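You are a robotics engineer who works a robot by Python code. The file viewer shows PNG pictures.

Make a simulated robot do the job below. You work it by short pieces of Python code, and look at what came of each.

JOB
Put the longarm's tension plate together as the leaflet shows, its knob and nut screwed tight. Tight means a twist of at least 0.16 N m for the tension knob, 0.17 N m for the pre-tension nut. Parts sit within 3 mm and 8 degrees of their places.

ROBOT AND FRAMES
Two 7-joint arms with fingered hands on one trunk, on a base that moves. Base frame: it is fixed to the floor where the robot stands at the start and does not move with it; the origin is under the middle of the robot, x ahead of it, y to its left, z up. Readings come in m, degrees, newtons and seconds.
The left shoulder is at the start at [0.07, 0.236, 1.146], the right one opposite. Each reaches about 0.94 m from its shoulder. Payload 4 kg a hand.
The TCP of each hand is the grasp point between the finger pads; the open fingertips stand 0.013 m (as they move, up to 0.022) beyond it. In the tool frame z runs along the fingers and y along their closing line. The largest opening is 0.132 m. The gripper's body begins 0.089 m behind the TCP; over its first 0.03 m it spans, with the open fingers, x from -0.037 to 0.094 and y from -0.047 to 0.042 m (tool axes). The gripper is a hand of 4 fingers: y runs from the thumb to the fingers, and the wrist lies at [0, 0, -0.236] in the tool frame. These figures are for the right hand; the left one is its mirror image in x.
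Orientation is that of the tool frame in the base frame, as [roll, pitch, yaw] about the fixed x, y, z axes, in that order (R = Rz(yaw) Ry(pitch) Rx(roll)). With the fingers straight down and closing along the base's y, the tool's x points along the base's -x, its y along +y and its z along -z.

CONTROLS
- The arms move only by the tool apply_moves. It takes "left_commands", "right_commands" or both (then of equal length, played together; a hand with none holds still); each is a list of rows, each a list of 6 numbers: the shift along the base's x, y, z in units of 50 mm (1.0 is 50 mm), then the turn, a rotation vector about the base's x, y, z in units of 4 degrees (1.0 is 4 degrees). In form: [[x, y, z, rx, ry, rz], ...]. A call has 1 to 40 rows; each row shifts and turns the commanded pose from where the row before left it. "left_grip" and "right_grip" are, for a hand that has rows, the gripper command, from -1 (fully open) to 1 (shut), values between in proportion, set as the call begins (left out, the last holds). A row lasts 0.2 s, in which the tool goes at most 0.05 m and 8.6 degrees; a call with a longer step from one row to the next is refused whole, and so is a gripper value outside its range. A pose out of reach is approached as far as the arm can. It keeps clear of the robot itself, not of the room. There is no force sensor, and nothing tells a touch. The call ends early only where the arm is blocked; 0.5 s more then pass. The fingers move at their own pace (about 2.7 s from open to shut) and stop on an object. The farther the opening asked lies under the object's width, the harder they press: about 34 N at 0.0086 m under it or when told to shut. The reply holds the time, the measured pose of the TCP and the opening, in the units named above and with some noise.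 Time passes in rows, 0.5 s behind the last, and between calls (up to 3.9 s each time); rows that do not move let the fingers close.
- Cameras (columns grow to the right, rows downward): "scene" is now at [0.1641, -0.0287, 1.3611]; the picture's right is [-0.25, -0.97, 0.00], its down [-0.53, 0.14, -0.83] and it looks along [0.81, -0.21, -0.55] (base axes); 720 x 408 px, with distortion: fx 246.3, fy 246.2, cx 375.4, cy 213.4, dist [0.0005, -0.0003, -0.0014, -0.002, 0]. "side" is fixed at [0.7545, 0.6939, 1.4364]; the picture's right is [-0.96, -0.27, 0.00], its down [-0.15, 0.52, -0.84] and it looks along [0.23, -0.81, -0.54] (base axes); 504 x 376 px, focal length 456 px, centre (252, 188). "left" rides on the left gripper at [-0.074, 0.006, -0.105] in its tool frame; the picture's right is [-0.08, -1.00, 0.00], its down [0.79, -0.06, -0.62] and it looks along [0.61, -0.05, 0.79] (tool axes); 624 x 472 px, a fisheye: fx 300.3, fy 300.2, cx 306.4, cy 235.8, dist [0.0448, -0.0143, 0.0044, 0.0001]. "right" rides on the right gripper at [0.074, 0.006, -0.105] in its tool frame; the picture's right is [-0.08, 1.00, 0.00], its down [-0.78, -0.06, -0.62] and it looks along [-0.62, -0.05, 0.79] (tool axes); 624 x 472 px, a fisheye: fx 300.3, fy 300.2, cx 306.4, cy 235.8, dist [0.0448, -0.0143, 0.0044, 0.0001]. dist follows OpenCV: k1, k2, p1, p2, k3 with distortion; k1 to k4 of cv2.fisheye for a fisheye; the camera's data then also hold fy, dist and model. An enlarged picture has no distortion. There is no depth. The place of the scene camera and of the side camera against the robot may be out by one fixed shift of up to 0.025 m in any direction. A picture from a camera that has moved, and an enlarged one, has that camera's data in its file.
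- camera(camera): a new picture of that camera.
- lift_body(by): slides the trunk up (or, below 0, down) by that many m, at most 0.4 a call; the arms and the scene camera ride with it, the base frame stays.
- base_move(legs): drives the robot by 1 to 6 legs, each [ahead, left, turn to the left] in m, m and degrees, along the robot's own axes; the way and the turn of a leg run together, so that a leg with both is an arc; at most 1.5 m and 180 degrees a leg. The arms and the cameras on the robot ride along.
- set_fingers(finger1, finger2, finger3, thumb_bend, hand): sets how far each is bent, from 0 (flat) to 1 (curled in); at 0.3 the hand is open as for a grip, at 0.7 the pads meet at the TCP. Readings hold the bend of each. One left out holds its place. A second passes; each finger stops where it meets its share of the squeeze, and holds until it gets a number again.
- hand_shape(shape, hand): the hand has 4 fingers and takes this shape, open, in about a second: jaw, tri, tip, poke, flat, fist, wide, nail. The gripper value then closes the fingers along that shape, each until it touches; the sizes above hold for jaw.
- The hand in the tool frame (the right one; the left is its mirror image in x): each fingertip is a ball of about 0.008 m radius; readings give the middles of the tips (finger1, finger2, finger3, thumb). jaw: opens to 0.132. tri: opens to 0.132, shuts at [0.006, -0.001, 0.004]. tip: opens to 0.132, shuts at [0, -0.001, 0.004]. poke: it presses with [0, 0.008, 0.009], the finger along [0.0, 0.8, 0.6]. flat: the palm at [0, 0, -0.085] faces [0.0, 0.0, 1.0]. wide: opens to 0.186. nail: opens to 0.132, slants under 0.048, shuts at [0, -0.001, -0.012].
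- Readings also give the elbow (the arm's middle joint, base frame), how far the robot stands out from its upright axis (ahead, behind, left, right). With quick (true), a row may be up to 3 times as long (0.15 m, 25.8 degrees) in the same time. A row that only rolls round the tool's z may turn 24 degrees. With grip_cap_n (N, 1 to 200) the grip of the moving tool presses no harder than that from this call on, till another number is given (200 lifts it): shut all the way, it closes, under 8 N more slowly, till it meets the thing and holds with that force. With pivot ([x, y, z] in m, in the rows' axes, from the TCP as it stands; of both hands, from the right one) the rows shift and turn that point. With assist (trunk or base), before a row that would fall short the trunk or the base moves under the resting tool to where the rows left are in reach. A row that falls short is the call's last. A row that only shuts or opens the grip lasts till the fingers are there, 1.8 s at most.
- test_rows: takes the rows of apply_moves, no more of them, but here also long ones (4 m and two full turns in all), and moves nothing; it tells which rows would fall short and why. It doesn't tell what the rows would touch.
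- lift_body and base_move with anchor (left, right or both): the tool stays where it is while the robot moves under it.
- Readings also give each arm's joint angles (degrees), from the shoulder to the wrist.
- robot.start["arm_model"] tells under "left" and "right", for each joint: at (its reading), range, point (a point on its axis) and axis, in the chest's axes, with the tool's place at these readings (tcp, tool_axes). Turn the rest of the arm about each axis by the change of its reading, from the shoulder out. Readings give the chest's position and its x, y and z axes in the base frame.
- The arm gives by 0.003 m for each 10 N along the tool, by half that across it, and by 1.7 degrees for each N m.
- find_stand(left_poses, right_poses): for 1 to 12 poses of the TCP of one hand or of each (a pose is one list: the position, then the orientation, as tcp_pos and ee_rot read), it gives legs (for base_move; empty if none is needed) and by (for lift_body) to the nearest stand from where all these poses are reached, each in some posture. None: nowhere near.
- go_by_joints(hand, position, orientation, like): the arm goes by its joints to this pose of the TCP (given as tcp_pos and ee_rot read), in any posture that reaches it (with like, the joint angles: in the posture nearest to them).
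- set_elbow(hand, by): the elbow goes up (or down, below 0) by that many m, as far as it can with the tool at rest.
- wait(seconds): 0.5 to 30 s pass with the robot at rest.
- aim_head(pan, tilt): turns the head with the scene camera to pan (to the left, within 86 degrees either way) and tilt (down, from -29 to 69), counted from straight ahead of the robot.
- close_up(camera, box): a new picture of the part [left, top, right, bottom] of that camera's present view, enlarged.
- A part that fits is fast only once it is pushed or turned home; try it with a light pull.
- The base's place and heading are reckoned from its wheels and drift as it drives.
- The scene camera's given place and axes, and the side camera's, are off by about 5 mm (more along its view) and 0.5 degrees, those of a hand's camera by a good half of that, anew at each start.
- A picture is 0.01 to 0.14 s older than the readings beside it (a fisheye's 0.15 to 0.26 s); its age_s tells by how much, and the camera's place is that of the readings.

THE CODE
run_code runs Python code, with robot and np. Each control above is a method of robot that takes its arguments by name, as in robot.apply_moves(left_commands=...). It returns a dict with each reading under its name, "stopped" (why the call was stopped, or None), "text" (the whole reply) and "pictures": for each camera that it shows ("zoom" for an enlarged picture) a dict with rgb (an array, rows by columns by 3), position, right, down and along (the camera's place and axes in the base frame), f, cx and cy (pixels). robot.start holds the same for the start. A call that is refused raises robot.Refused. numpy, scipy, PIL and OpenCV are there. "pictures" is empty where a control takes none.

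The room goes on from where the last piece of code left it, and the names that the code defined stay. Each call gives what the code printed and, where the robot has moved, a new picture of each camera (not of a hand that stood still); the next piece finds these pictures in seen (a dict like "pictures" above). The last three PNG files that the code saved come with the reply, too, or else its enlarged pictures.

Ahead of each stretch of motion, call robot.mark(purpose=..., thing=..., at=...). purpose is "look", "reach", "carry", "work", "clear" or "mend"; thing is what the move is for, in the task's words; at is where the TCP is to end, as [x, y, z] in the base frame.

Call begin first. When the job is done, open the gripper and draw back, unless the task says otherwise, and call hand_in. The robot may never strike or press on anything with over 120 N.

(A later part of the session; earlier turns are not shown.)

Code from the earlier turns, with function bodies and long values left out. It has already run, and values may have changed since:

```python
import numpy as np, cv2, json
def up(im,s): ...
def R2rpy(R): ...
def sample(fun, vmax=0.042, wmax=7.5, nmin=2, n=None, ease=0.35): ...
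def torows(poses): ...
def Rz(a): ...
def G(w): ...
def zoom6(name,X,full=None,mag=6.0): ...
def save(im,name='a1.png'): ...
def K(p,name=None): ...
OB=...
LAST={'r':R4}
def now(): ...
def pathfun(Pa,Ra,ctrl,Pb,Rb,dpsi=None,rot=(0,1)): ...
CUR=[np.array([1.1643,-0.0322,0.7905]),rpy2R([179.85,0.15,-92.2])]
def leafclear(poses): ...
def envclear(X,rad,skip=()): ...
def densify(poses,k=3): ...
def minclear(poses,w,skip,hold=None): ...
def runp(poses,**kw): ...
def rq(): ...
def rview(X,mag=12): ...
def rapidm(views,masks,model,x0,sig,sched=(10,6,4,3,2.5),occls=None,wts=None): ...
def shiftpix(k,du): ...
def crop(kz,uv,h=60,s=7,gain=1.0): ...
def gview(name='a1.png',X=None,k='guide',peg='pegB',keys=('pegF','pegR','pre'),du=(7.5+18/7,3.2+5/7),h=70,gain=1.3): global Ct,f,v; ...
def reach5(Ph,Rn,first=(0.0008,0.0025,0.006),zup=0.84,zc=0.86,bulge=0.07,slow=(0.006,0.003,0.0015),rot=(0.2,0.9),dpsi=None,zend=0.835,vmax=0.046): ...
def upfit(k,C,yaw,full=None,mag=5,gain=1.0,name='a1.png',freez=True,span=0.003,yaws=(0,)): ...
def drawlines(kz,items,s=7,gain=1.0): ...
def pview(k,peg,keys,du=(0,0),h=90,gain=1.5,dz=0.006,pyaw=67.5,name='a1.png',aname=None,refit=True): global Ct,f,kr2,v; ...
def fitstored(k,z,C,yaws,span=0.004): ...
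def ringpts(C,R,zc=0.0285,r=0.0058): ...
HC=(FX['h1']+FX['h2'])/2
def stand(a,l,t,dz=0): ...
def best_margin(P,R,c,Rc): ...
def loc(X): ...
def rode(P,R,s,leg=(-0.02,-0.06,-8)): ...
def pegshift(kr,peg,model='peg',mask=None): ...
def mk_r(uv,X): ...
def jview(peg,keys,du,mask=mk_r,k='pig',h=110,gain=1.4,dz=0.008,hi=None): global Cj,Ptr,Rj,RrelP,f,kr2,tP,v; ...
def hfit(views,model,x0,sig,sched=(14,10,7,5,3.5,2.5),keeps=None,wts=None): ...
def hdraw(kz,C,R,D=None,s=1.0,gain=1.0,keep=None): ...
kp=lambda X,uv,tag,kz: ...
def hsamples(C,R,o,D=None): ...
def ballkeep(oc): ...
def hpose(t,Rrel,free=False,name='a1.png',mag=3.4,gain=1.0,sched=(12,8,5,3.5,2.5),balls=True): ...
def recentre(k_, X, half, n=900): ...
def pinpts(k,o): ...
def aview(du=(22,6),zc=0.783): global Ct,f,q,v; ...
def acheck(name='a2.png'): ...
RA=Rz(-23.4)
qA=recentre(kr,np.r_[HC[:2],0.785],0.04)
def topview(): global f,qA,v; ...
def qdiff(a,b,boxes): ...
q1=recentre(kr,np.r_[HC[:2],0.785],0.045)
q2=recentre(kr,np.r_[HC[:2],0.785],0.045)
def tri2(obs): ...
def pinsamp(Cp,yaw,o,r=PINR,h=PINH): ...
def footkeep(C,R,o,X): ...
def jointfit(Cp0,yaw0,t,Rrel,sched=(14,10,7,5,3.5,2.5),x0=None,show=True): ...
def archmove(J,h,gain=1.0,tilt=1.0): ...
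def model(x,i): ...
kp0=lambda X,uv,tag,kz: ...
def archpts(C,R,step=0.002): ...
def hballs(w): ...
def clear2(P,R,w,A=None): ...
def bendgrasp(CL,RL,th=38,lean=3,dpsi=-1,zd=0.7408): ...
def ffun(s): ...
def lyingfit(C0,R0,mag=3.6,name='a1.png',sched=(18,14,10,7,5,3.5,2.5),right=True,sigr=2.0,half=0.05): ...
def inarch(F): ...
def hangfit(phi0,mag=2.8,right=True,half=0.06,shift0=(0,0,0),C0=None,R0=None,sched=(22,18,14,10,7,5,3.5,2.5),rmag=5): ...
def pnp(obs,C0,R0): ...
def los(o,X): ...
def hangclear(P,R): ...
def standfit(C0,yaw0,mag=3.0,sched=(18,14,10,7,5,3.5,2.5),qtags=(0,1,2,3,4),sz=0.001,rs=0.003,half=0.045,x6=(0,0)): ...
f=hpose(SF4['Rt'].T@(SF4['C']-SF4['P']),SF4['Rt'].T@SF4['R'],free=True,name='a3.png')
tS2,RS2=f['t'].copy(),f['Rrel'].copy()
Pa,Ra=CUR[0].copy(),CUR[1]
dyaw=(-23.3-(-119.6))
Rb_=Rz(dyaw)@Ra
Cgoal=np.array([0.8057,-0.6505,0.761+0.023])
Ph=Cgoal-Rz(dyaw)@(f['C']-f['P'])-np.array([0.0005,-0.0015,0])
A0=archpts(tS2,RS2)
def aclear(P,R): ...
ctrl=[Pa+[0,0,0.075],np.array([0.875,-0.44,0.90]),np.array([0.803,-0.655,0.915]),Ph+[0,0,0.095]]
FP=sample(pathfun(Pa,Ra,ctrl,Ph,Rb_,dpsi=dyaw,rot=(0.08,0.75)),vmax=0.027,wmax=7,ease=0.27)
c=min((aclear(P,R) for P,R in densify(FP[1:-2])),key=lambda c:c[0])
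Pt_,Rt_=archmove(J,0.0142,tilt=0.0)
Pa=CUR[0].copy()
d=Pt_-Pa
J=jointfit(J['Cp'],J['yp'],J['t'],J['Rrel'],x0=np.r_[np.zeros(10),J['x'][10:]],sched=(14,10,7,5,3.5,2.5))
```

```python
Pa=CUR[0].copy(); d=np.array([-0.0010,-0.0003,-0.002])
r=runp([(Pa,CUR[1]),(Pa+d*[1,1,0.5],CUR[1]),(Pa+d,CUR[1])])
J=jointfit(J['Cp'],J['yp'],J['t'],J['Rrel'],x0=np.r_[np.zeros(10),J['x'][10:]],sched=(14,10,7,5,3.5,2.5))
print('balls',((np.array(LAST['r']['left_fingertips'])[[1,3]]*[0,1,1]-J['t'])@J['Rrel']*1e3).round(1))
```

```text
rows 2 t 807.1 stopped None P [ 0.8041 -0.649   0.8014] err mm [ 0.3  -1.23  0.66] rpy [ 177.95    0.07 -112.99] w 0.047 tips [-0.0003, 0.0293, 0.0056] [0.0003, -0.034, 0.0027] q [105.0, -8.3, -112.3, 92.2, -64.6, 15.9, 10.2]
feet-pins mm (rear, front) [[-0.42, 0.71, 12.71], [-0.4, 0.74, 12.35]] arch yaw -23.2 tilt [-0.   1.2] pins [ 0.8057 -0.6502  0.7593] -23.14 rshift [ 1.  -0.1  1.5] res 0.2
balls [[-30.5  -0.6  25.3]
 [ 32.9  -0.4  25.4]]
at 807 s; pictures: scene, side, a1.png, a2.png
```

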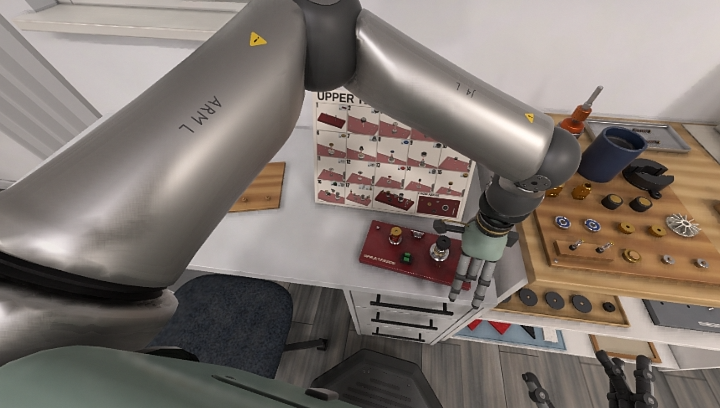

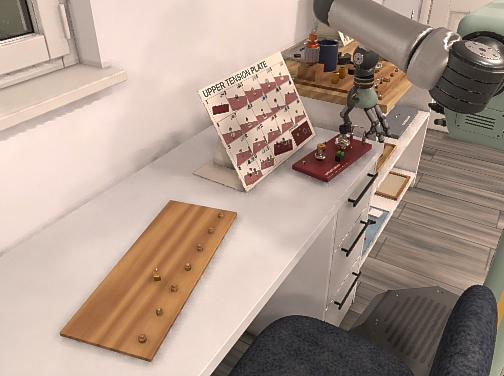

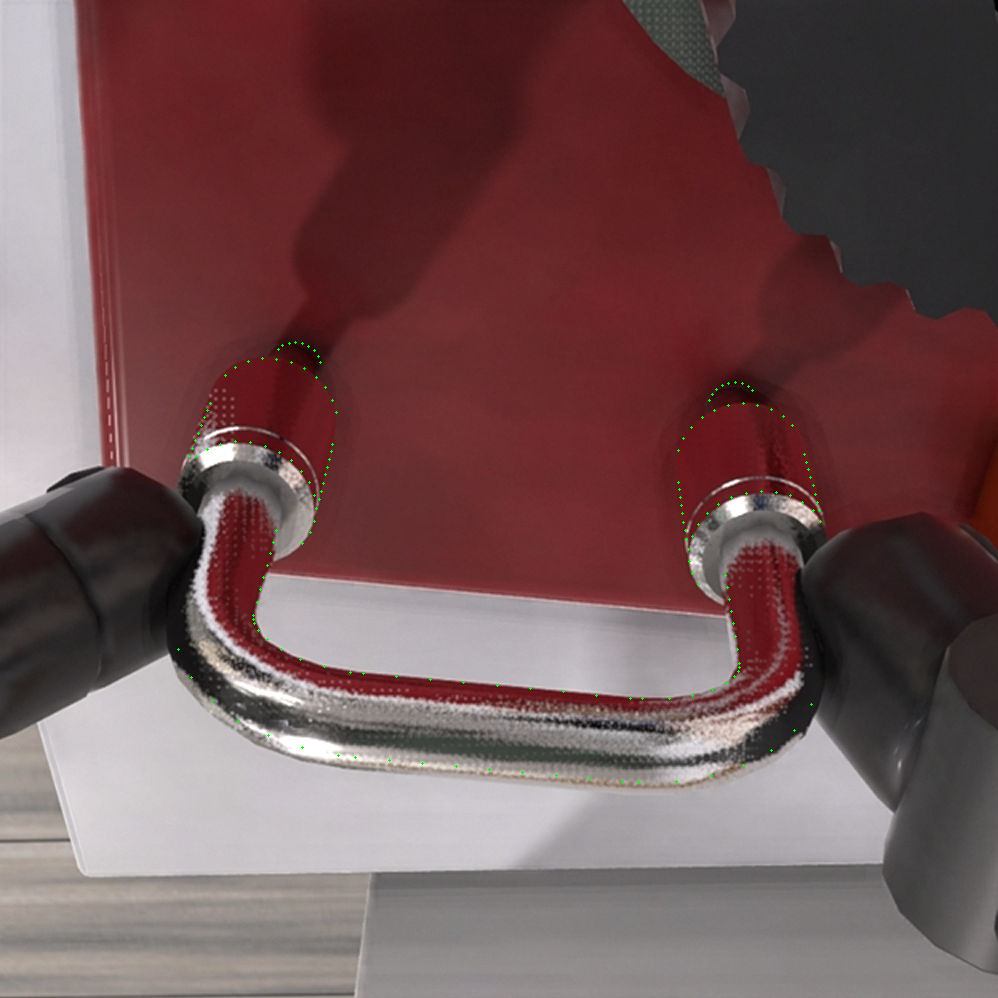

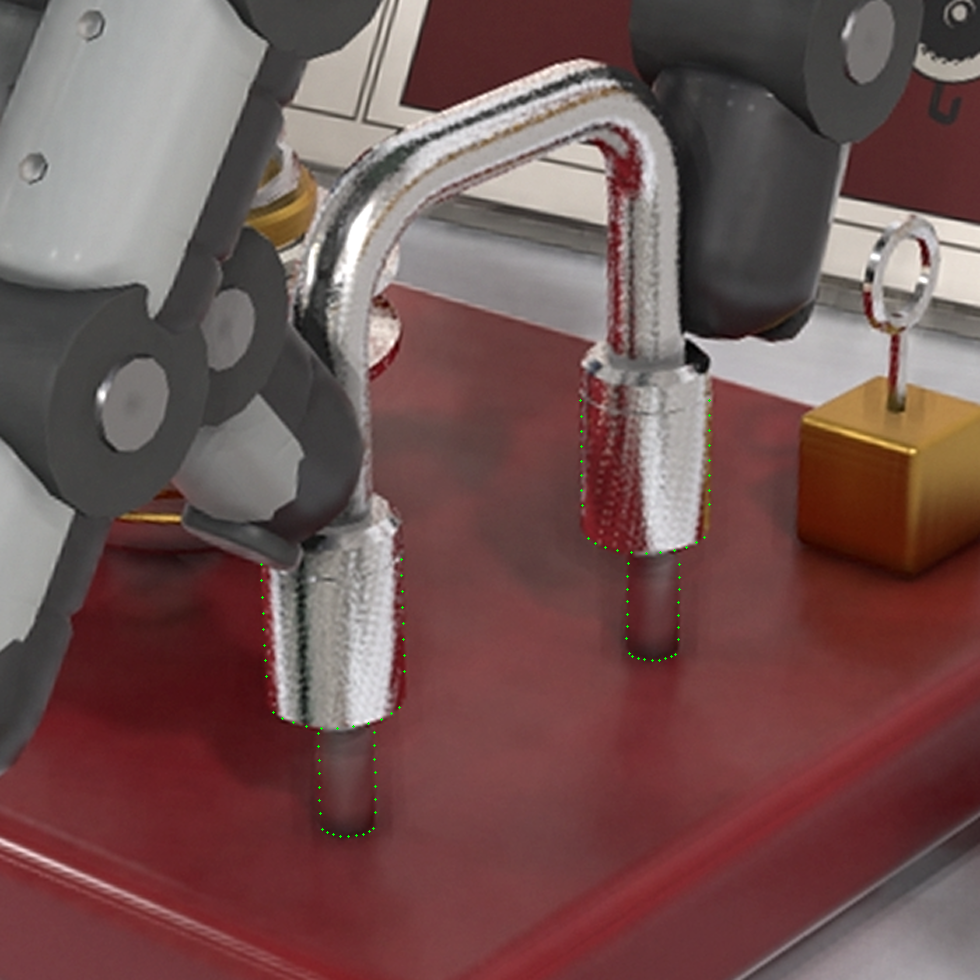

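```python
Pa=CUR[0].copy(); d=np.array([0.0001,-0.0002,0])
r=runp([(Pa,CUR[1])]+[(Pa+d+[0,0,-z],CUR[1]) for z in (0.001,0.0025,0.005,0.008,0.011,0.0128)])
J2=jointfit(J['Cp'],J['yp'],J['t'],J['Rrel'],x0=np.r_[np.zeros(10),J['x'][10:]],sched=(14,10,7,5,3.5,2.5))
print('balls',((np.array(LAST['r']['left_fingertips'])[[1,3]]*[0,1,1]-J2['t'])@J2['Rrel']*1e3).round(1),J2['C'])
```

```text
rows 6 t 808.6 stopped None P [ 0.8047 -0.6507  0.7902] err mm [ 0.77 -2.71  2.28] rpy [ 177.87    0.05 -112.97] w 0.047 tips [-0.0003, 0.0293, 0.0056] [0.0003, -0.034, 0.0027] q [103.8, -8.7, -113.2, 91.5, -63.9, 14.9, 9.9]
feet-pins mm (rear, front) [[-0.43, -1.52, 2.51], [-0.46, -1.6, 2.62]] arch yaw -23.2 tilt [1.1 2.3] pins [ 0.806  -0.6499  0.7591] -23.31 rshift [-0.3  1.2  1.5] res 0.22
balls [[-30.7  -0.8  23.9]
 [ 32.7  -0.6  24.6]] [ 0.8056 -0.6514  0.7617]
at 809 s; pictures: scene, left, side, a1.png, a2.png
```

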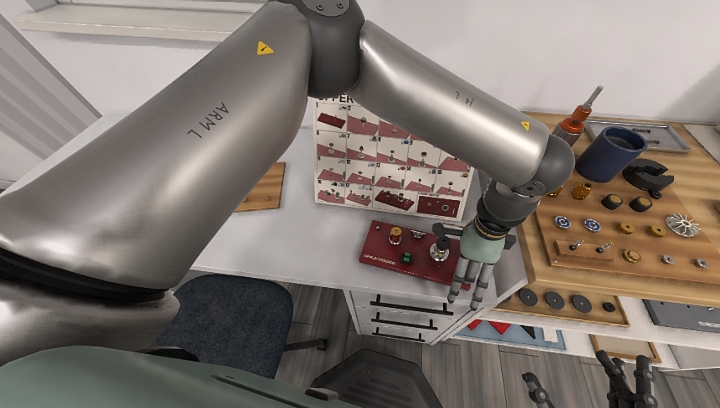

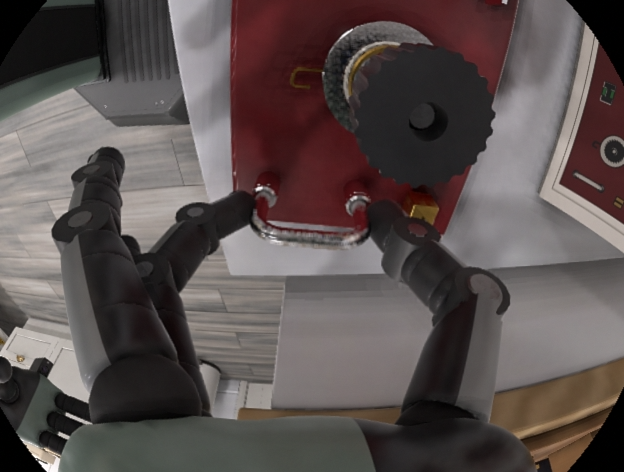

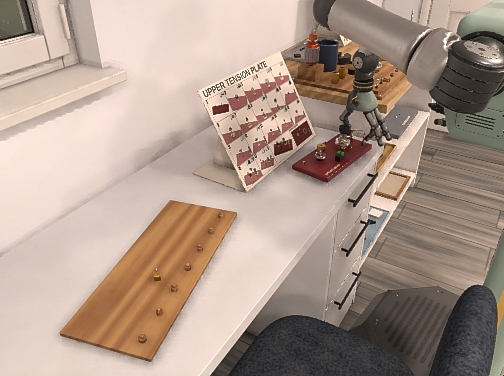

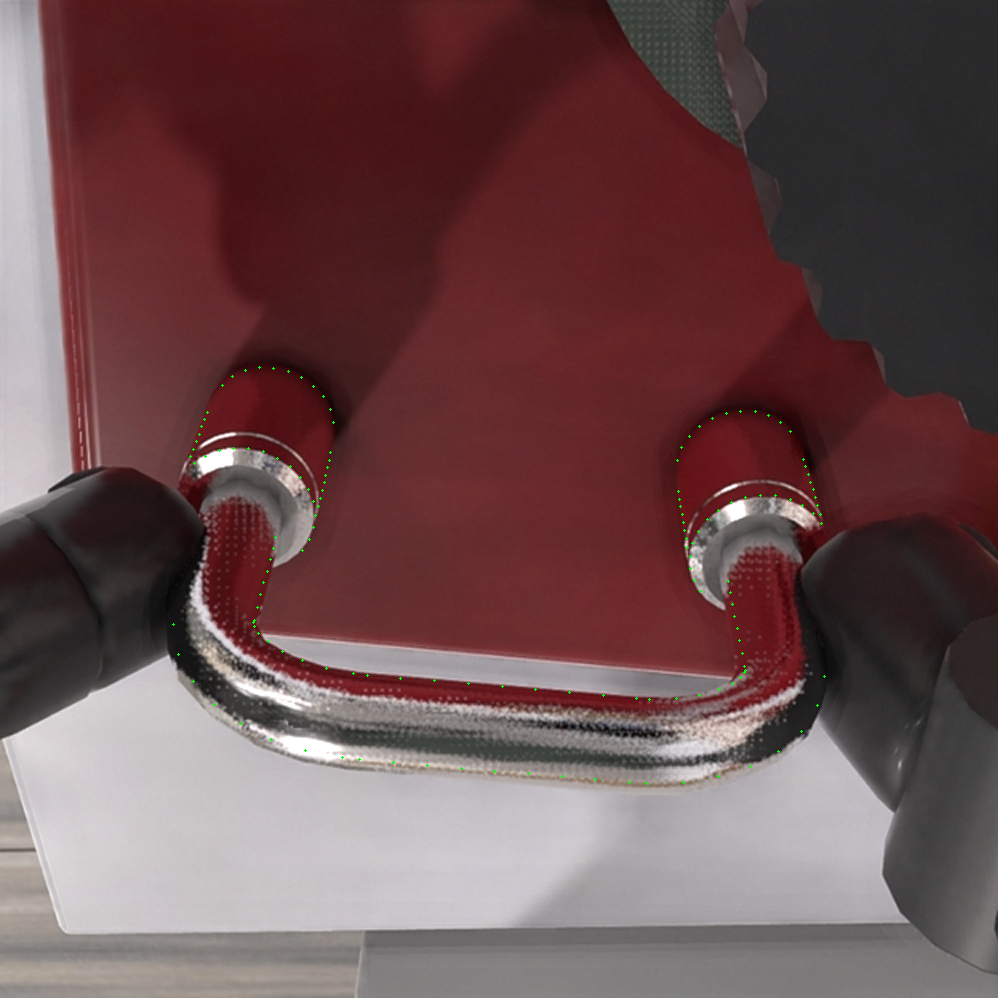

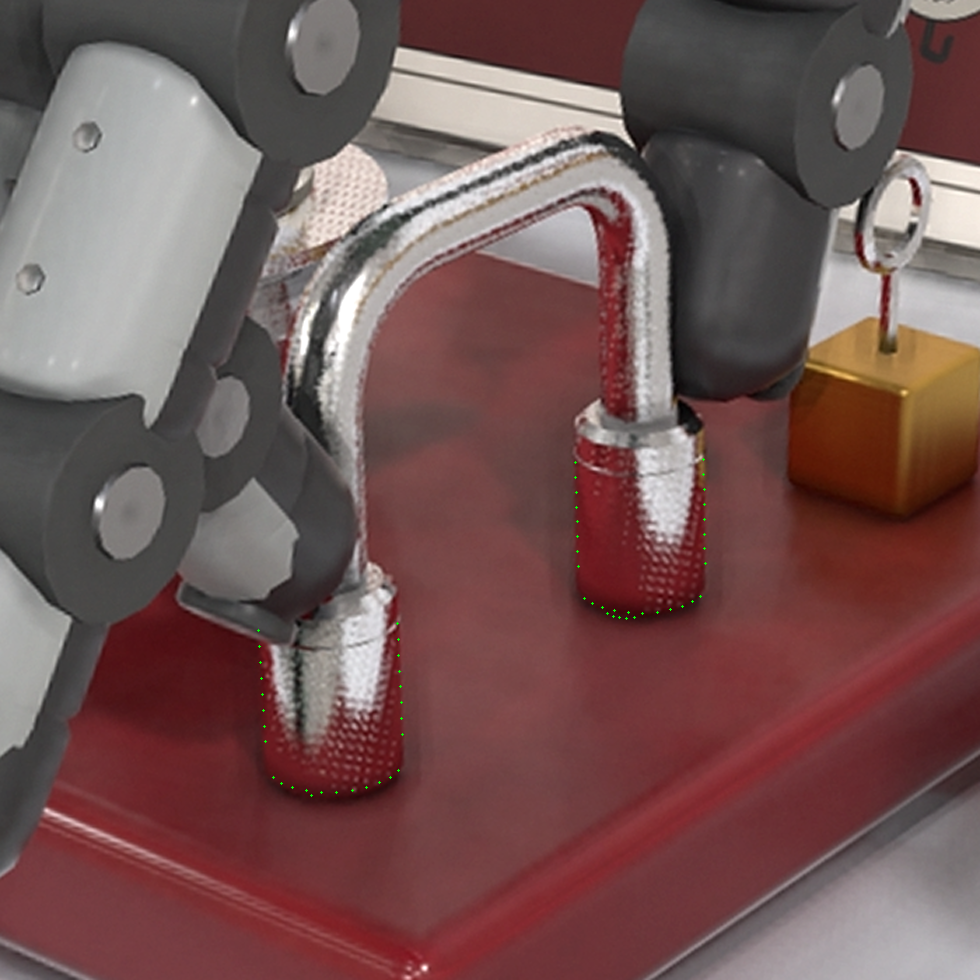

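```python
kr=rview(np.r_[HC[:2],0.785],7); q5=recentre(kr,np.r_[HC[:2],0.785],0.045)
def qd(a,b,boxes,m=45):
    A=cv2.cvtColor(a['rgb'],cv2.COLOR_RGB2GRAY).astype(np.float32); B=cv2.copyMakeBorder(cv2.cvtColor(b['rgb'],cv2.COLOR_RGB2GRAY).astype(np.float32),m,m,m,m,cv2.BORDER_REPLICATE); out=[]
    for x0,y0,x1,y1 in boxes:
        M=cv2.matchTemplate(B[y0:y1+2*m,x0:x1+2*m],A[y0:y1,x0:x1],cv2.TM_CCOEFF_NORMED); i,j=np.unravel_index(M.argmax(),M.shape); out.append((int(j-m),int(i-m),round(float(M.max()),2)))
    return out
BX=[(300,600,375,700),(535,450,645,520),(760,380,880,540),(360,215,560,320)]
print('seated->lifted',qd(q1,q2,BX)); print('seated->now',qd(q1,q5,BX))
c=lambda q:up(np.clip(q['rgb'][380:860,200:900]*1.5,0,255).astype(np.uint8),1.3)
save(np.vstack([c(q1),c(q5)]),'a1.png')
```

```text
seated->lifted [(2, -30, 0.88), (1, -28, 0.93), (0, 0, 1.0), (-6, -29, 0.63)]
seated->now [(-2, -1, 0.86), (-7, 0, 0.82), (-2, 3, 0.99), (-9, -1, 0.93)]
at 809 s; pictures: a1.png
```

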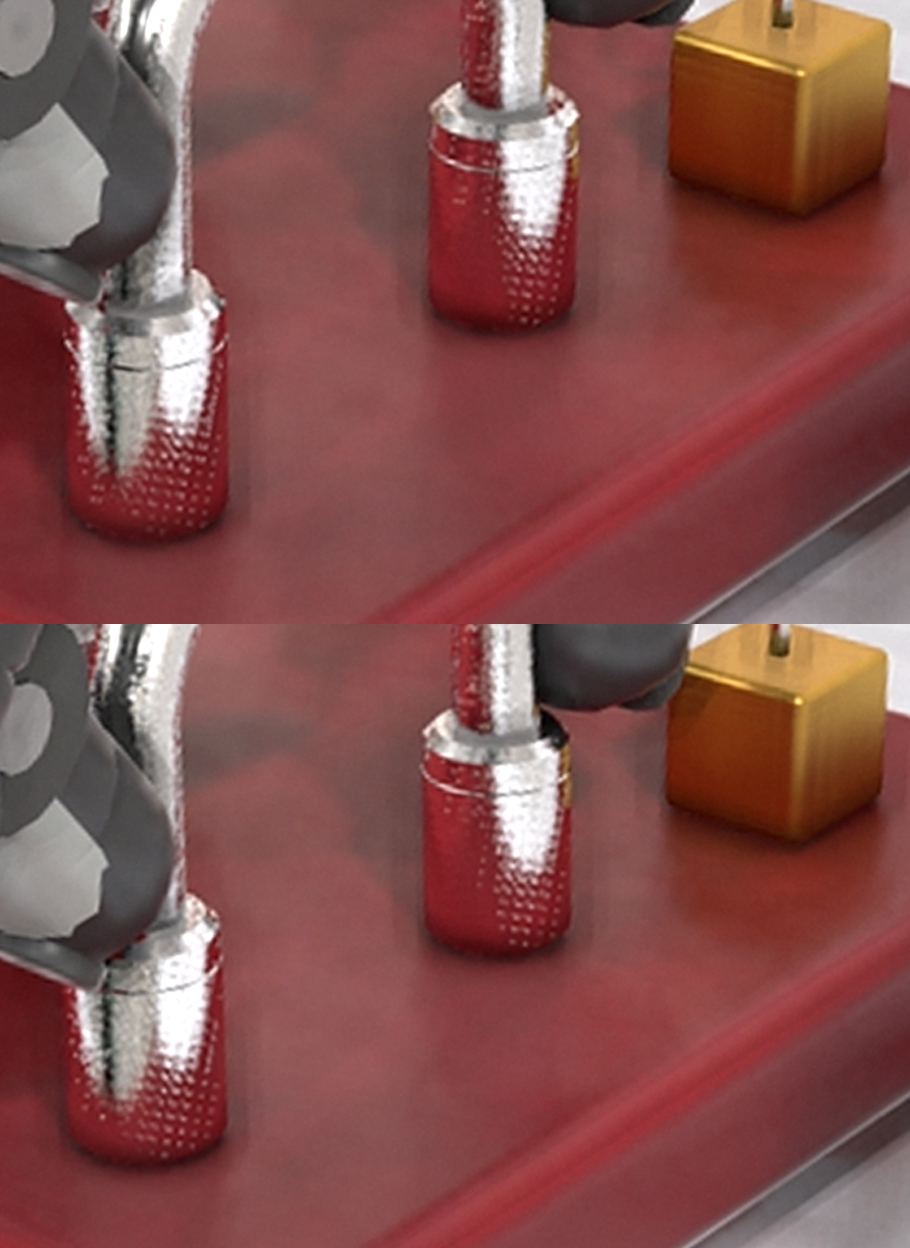

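```python
P0=CUR[0].copy(); R0=CUR[1]; print(P0,R2rpy(R0))
robot.mark(purpose='work',thing='arch guide: press it home from above',at=[0.8030,-0.6473,0.803])
Pt_=np.array([0.8032,-0.6474,0.8265]); d=Pt_-P0
poses=[(P0,R0)]+[(P0+np.r_[d[:2]*min(1,max(0,(z-0.006)/0.02)),z],R0) for z in (0.002,0.003,0.006,0.013,0.023,0.032,d[2]-0.001,d[2])]
r=runp(poses,grip=G(0.054),cap=13)
r=runp([(CUR[0].copy(),R0)]*2,grip=1.0,cap=30)
P_,R_=now(); f['t']=R_.T@(np.array([0.8056,-0.6505,0.7612])-P_); f['Rrel']=R_.T@RA
topview(); q0=qA
```

```text
[ 0.8039 -0.648   0.7879] [ 177.7       0.     -113.1655]
rows 8 t 810.6 stopped None P [ 0.8024 -0.648   0.8282] err mm [-0.84 -0.63  1.72] rpy [ 177.98    0.11 -113.01] w 0.0533 tips [-0.0001, 0.0347, 0.0049] [-0.0006, -0.0367, 0.004] q [107.3, -7.4, -109.8, 93.4, -66.6, 17.7, 10.7]
rows 1 t 813.3 stopped None P [ 0.8024 -0.6479  0.8281] err mm [-0.75 -0.51  1.61] rpy [ 177.97    0.11 -113.02] w 0.0001 tips [0.0002, 0.004, 0.0047] [0.0001, -0.0072, 0.0032] q [107.3, -7.4, -109.8, 93.4, -66.5, 17.7, 10.6]
arch base in tool [-0.0001 -0.0053  0.0645] yaw -23.0 n [-0. -0.] C [ 0.8053 -0.6489  0.7635] res 0.25 
balls in arch frame mm [[-7.2, -0.4, 60.1], [4.1, -0.3, 61.2]]
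anchor [1.22 0.02 0.23] [-0. -0.  0.] res [0.1]
true-cmd [ 0.46 -0.49  1.83] [[-0.0236, 0.101, -0.0105], [0.0002, 0.004, 0.0047], [0.0231, 0.0997, -0.0089], [0.0001, -0.0072, 0.0032]]
at 813 s; pictures: scene, left, side, a1.png, a2.png
```

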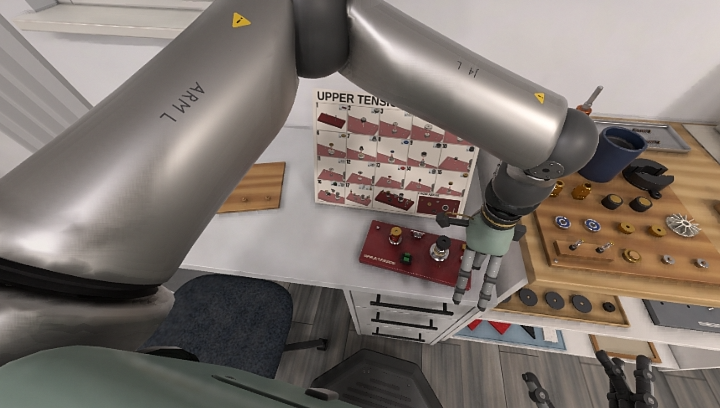

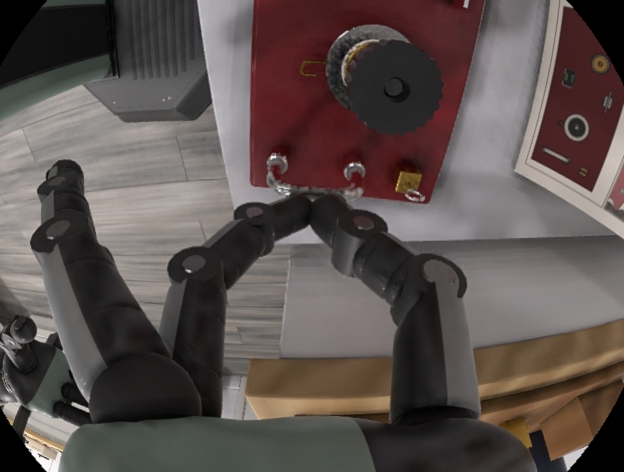

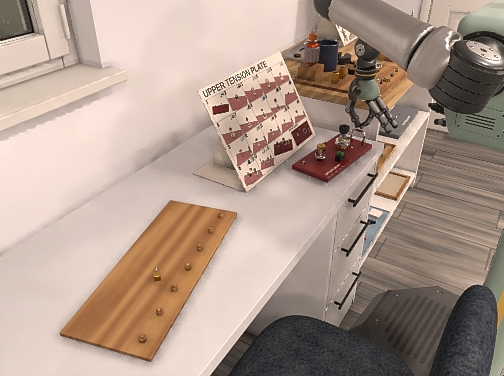

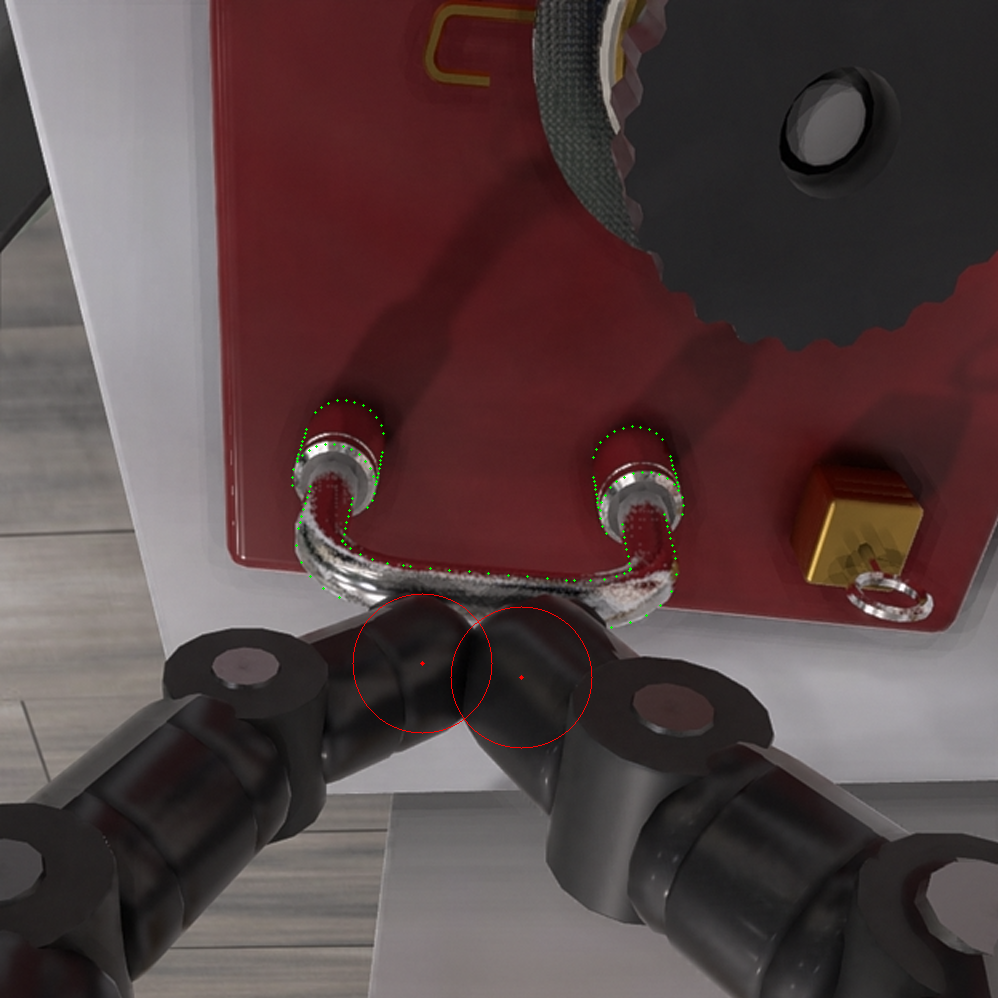

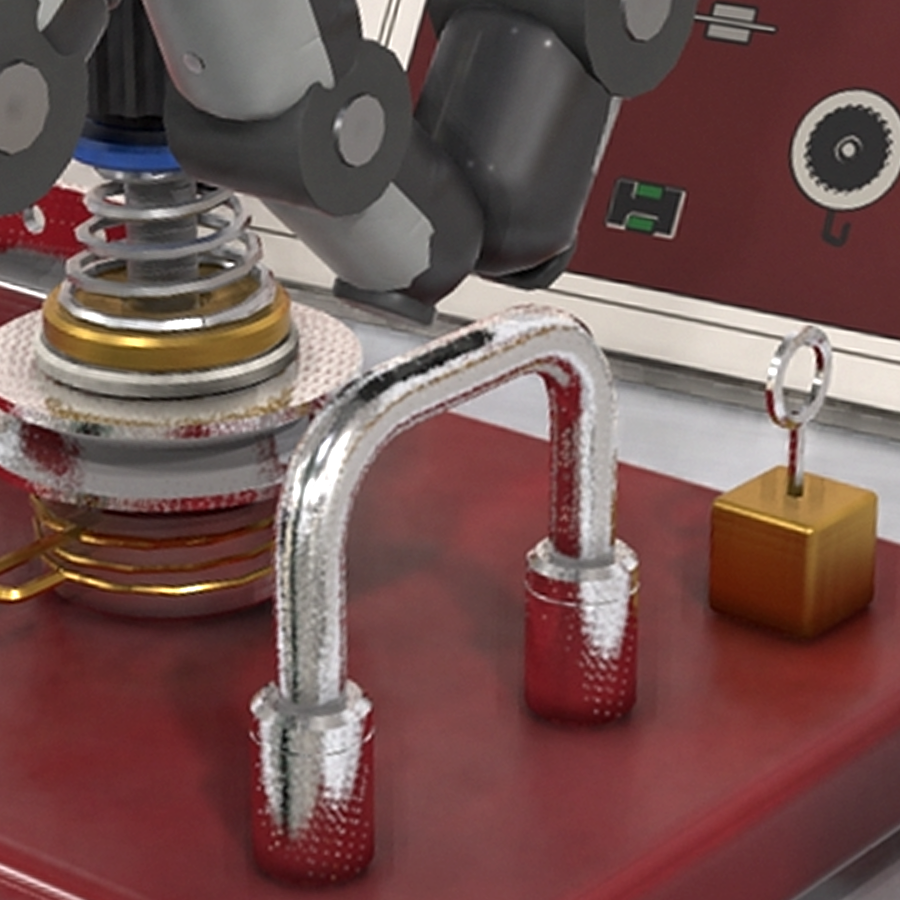

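```python
PT=CUR[0].copy(); R0=CUR[1]
d=RA@np.array([0.0,0.0012,0])
poses=[(PT,R0)]+[(PT+d*min(1,z/0.003)+[0,0,-z],R0) for z in (0.0015,0.004,0.007,0.011,0.015,0.019,0.0225,0.0245,0.025)]
r=runp(poses,hold=1)
P_,R_=now(); f['t']=R_.T@(f['C']-P_); f['Rrel']=R_.T@RA
topview()
BXA=[(245,690,380,880),(520,540,645,720),(700,460,880,640)]; print(qd(q0,qA,BXA))
```

```text
rows 10 t 815.4 stopped None P [ 0.803  -0.6482  0.8199] err mm [-0.71 -1.89 18.36] rpy [ 178.51   -0.29 -112.77] w 0.0001 tips [0.0005, 0.0036, 0.0044] [0.0, -0.0058, 0.001] q [106.2, -7.5, -110.4, 93.0, -66.0, 16.4, 10.4]
arch base in tool [ 0.0008 -0.0041  0.0579] yaw -23.2 n [-0.  0.] C [ 0.8049 -0.6502  0.7619] res 0.15 
balls in arch frame mm [[-6.3, 0.5, 53.7], [3.2, 1.1, 56.8]]
anchor [1.7  0.57 0.18] [ 0. -0.  0.] res [0.1]
true-cmd [ 0.99 -1.32 18.53] [[-0.0229, 0.078, 0.0045], [0.0005, 0.0036, 0.0044], [0.023, 0.0863, 0.0006], [0.0, -0.0058, 0.001]]
[(6, 1, 0.93), (5, 1, 0.94), (-1, 0, 1.0)]
at 815 s; pictures: scene, right, left, side, a1.png, a2.png
```

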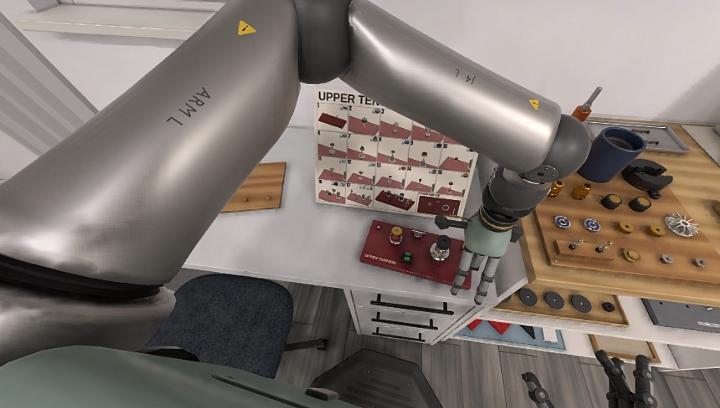

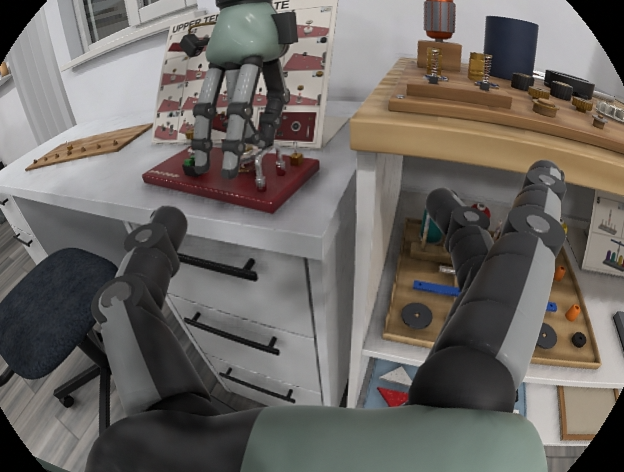

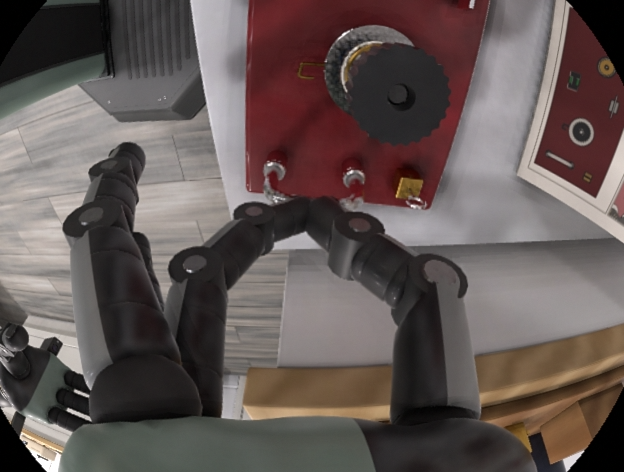

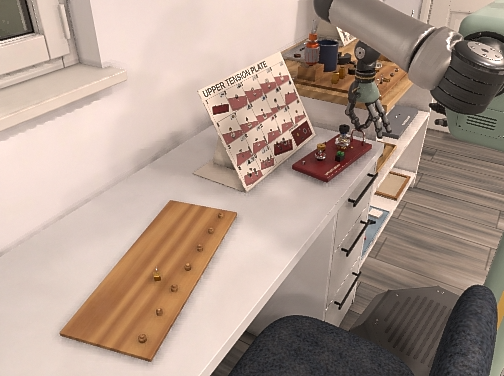

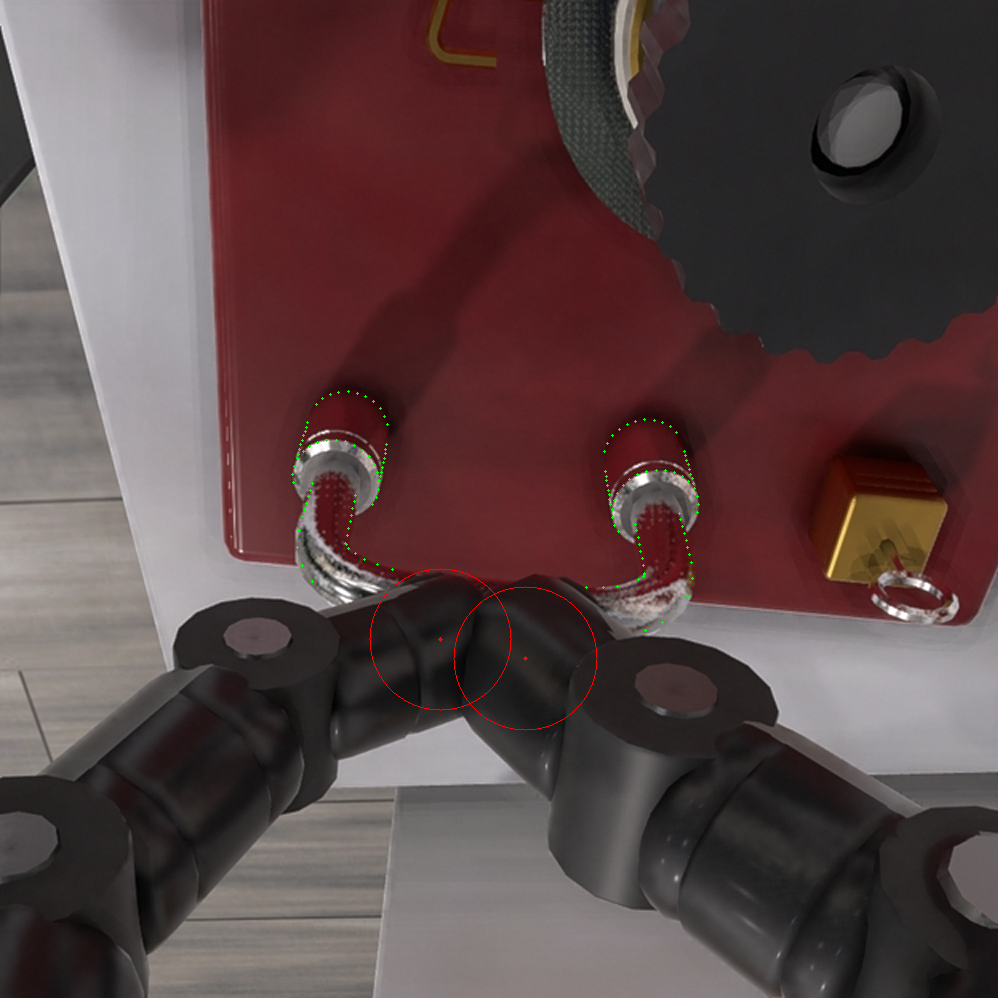

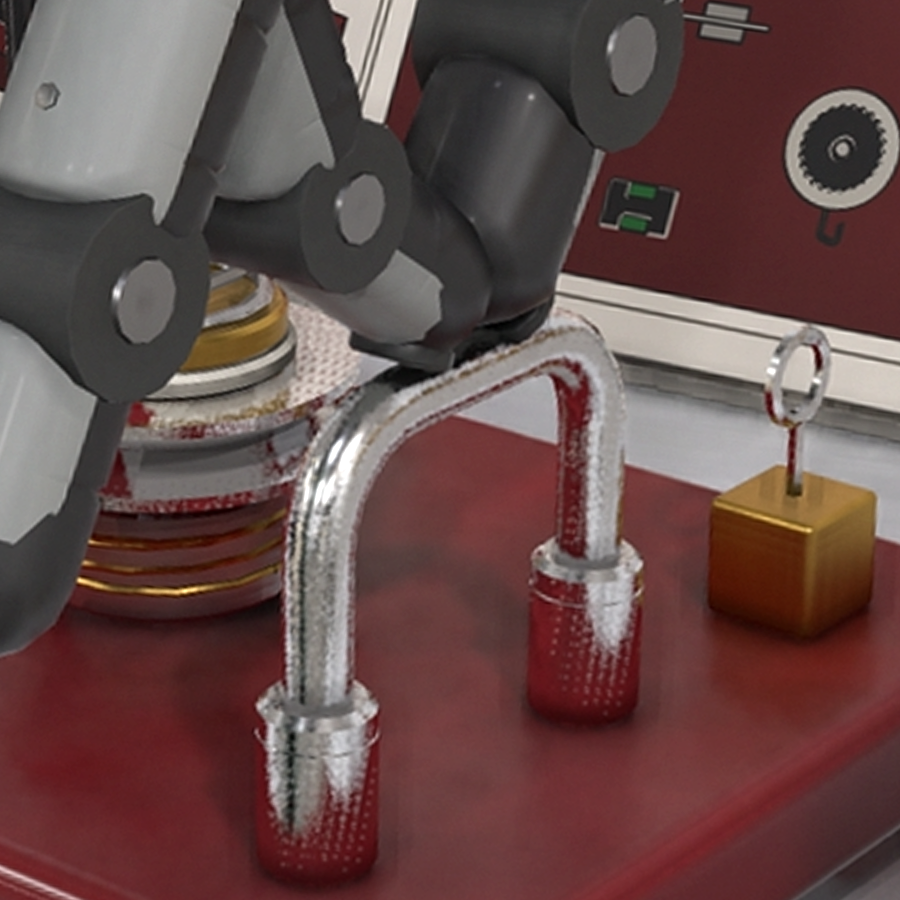

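```python
robot.mark(purpose='work',thing='arch guide: light pull to check the fit',at=[0.8032,-0.6473,0.797])
Pp=CUR[0].copy()
r=runp([(Pp,R0)]+[(Pp+[0,0,z],R0) for z in (0.006,0.014,0.021,0.0235)])
Ph=CUR[0].copy()
r=runp([(Ph,R0),(Ph,R0)],grip=G(0.055),cap=13)
P_,R_=now(); f['t']=R_.T@(f['C']-P_); f['Rrel']=R_.T@RA
topview(); print(qd(q0,qA,BXA),CUR[0])
```

```text
rows 4 t 816.5 stopped None P [ 0.8028 -0.6474  0.8269] err mm [-0.9  -1.06  1.92] rpy [ 177.91   -0.05 -112.98] w 0.0001 tips [0.0002, 0.0045, 0.0043] [-0.0005, -0.007, 0.0026] q [107.0, -7.1, -109.6, 93.7, -66.8, 17.4, 10.5]
rows 1 t 818.0 stopped None P [ 0.8029 -0.6473  0.8267] err mm [-0.82 -0.99  1.67] rpy [ 177.89   -0.02 -112.98] w 0.0542 tips [0.0005, 0.0353, 0.0049] [-0.0003, -0.0374, 0.0041] q [106.9, -7.1, -109.7, 93.6, -66.8, 17.3, 10.5]
arch base in tool [ 0.0019 -0.0055  0.0635] yaw -23.0 n [ 0. -0.] C [ 0.805  -0.6502  0.763 ] res 0.24 
balls in arch frame mm [[-38.6, 1.4, 60.1], [34.1, 2.2, 58.2]]
anchor [1.55 0.96 0.03] [ 0. -0.  0.] res [0.1]
true-cmd [ 0.73 -0.02  1.7 ] [[-0.0232, 0.0983, -0.0076], [0.0005, 0.0353, 0.0049], [0.0231, 0.0999, -0.0104], [-0.0003, -0.0374, 0.0041]]
[(5, -2, 0.99), (6, -2, 0.98), (5, -2, 1.0)] [ 0.8037 -0.6463  0.825 ]
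at 818 s; pictures: scene, right, left, side, a1.png, a2.png
```

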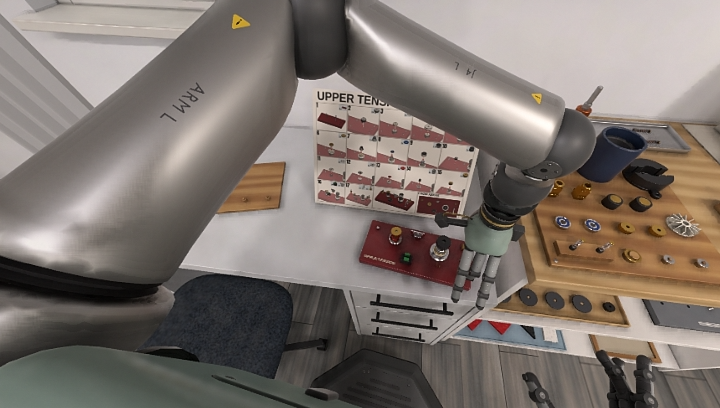

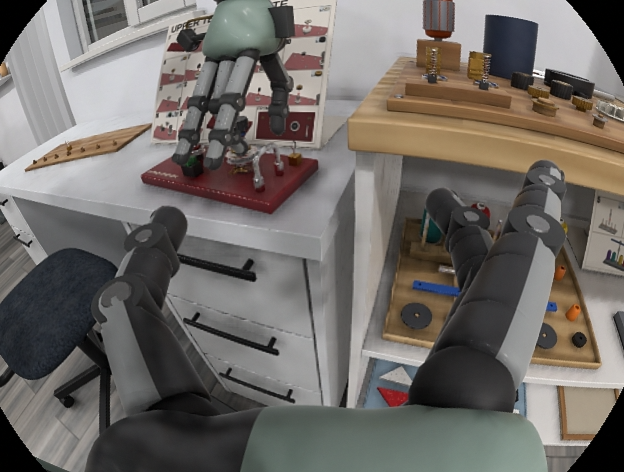

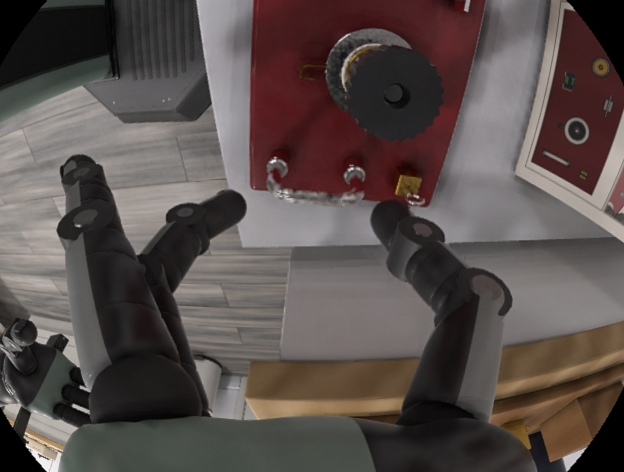

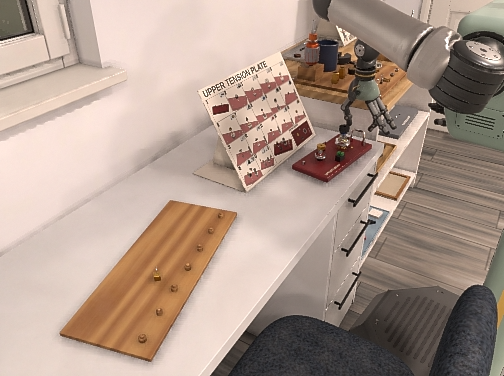

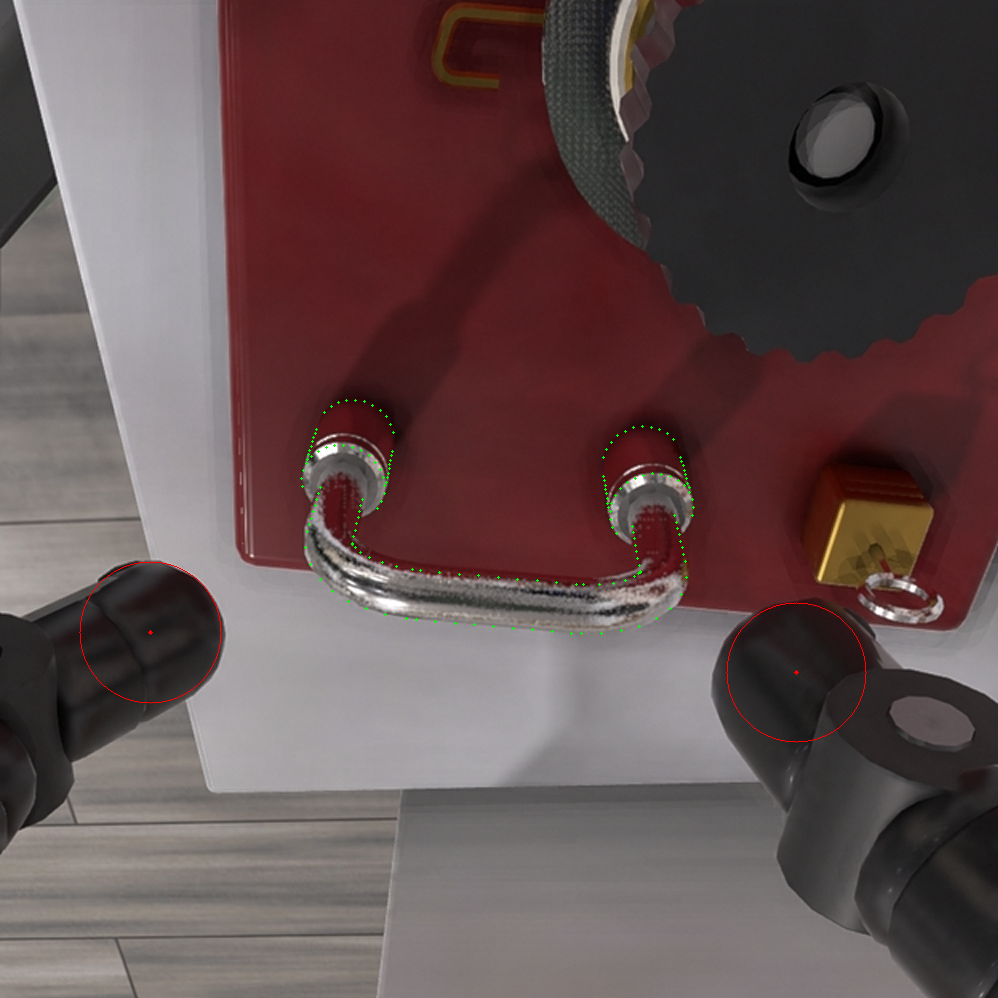

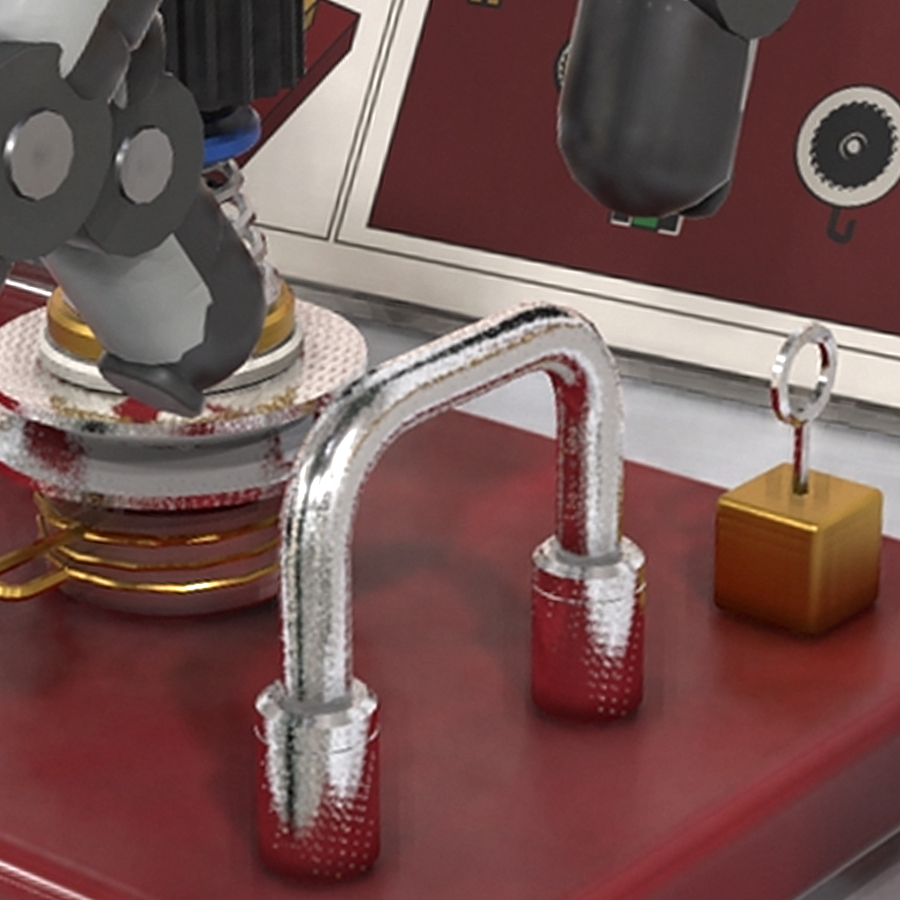

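```python
OB.pop('h1'); OB.pop('h2')
OB['arch']=[(float(p[0]),float(p[1]),float(p[3]),float(p[2]+p[3])) for p in archpts(np.array([0.8056,-0.6503,0.7615]),RA,step=0.004)]
X=np.array([1.147,0.075,0.765])
z1=zoom6('scene',X,None,6); z2=zoom6('side',X,None,6); k3=rview(X,12)
save(np.hstack([up(recentre(K(z1),X,0.04,n=500)['rgb'],1),up(recentre(K(z2),X,0.04,n=500)['rgb'],1),recentre(k3,X,0.04,n=500)['rgb']]),'a1.png')
```

```text
at 818 s; pictures: a1.png
```

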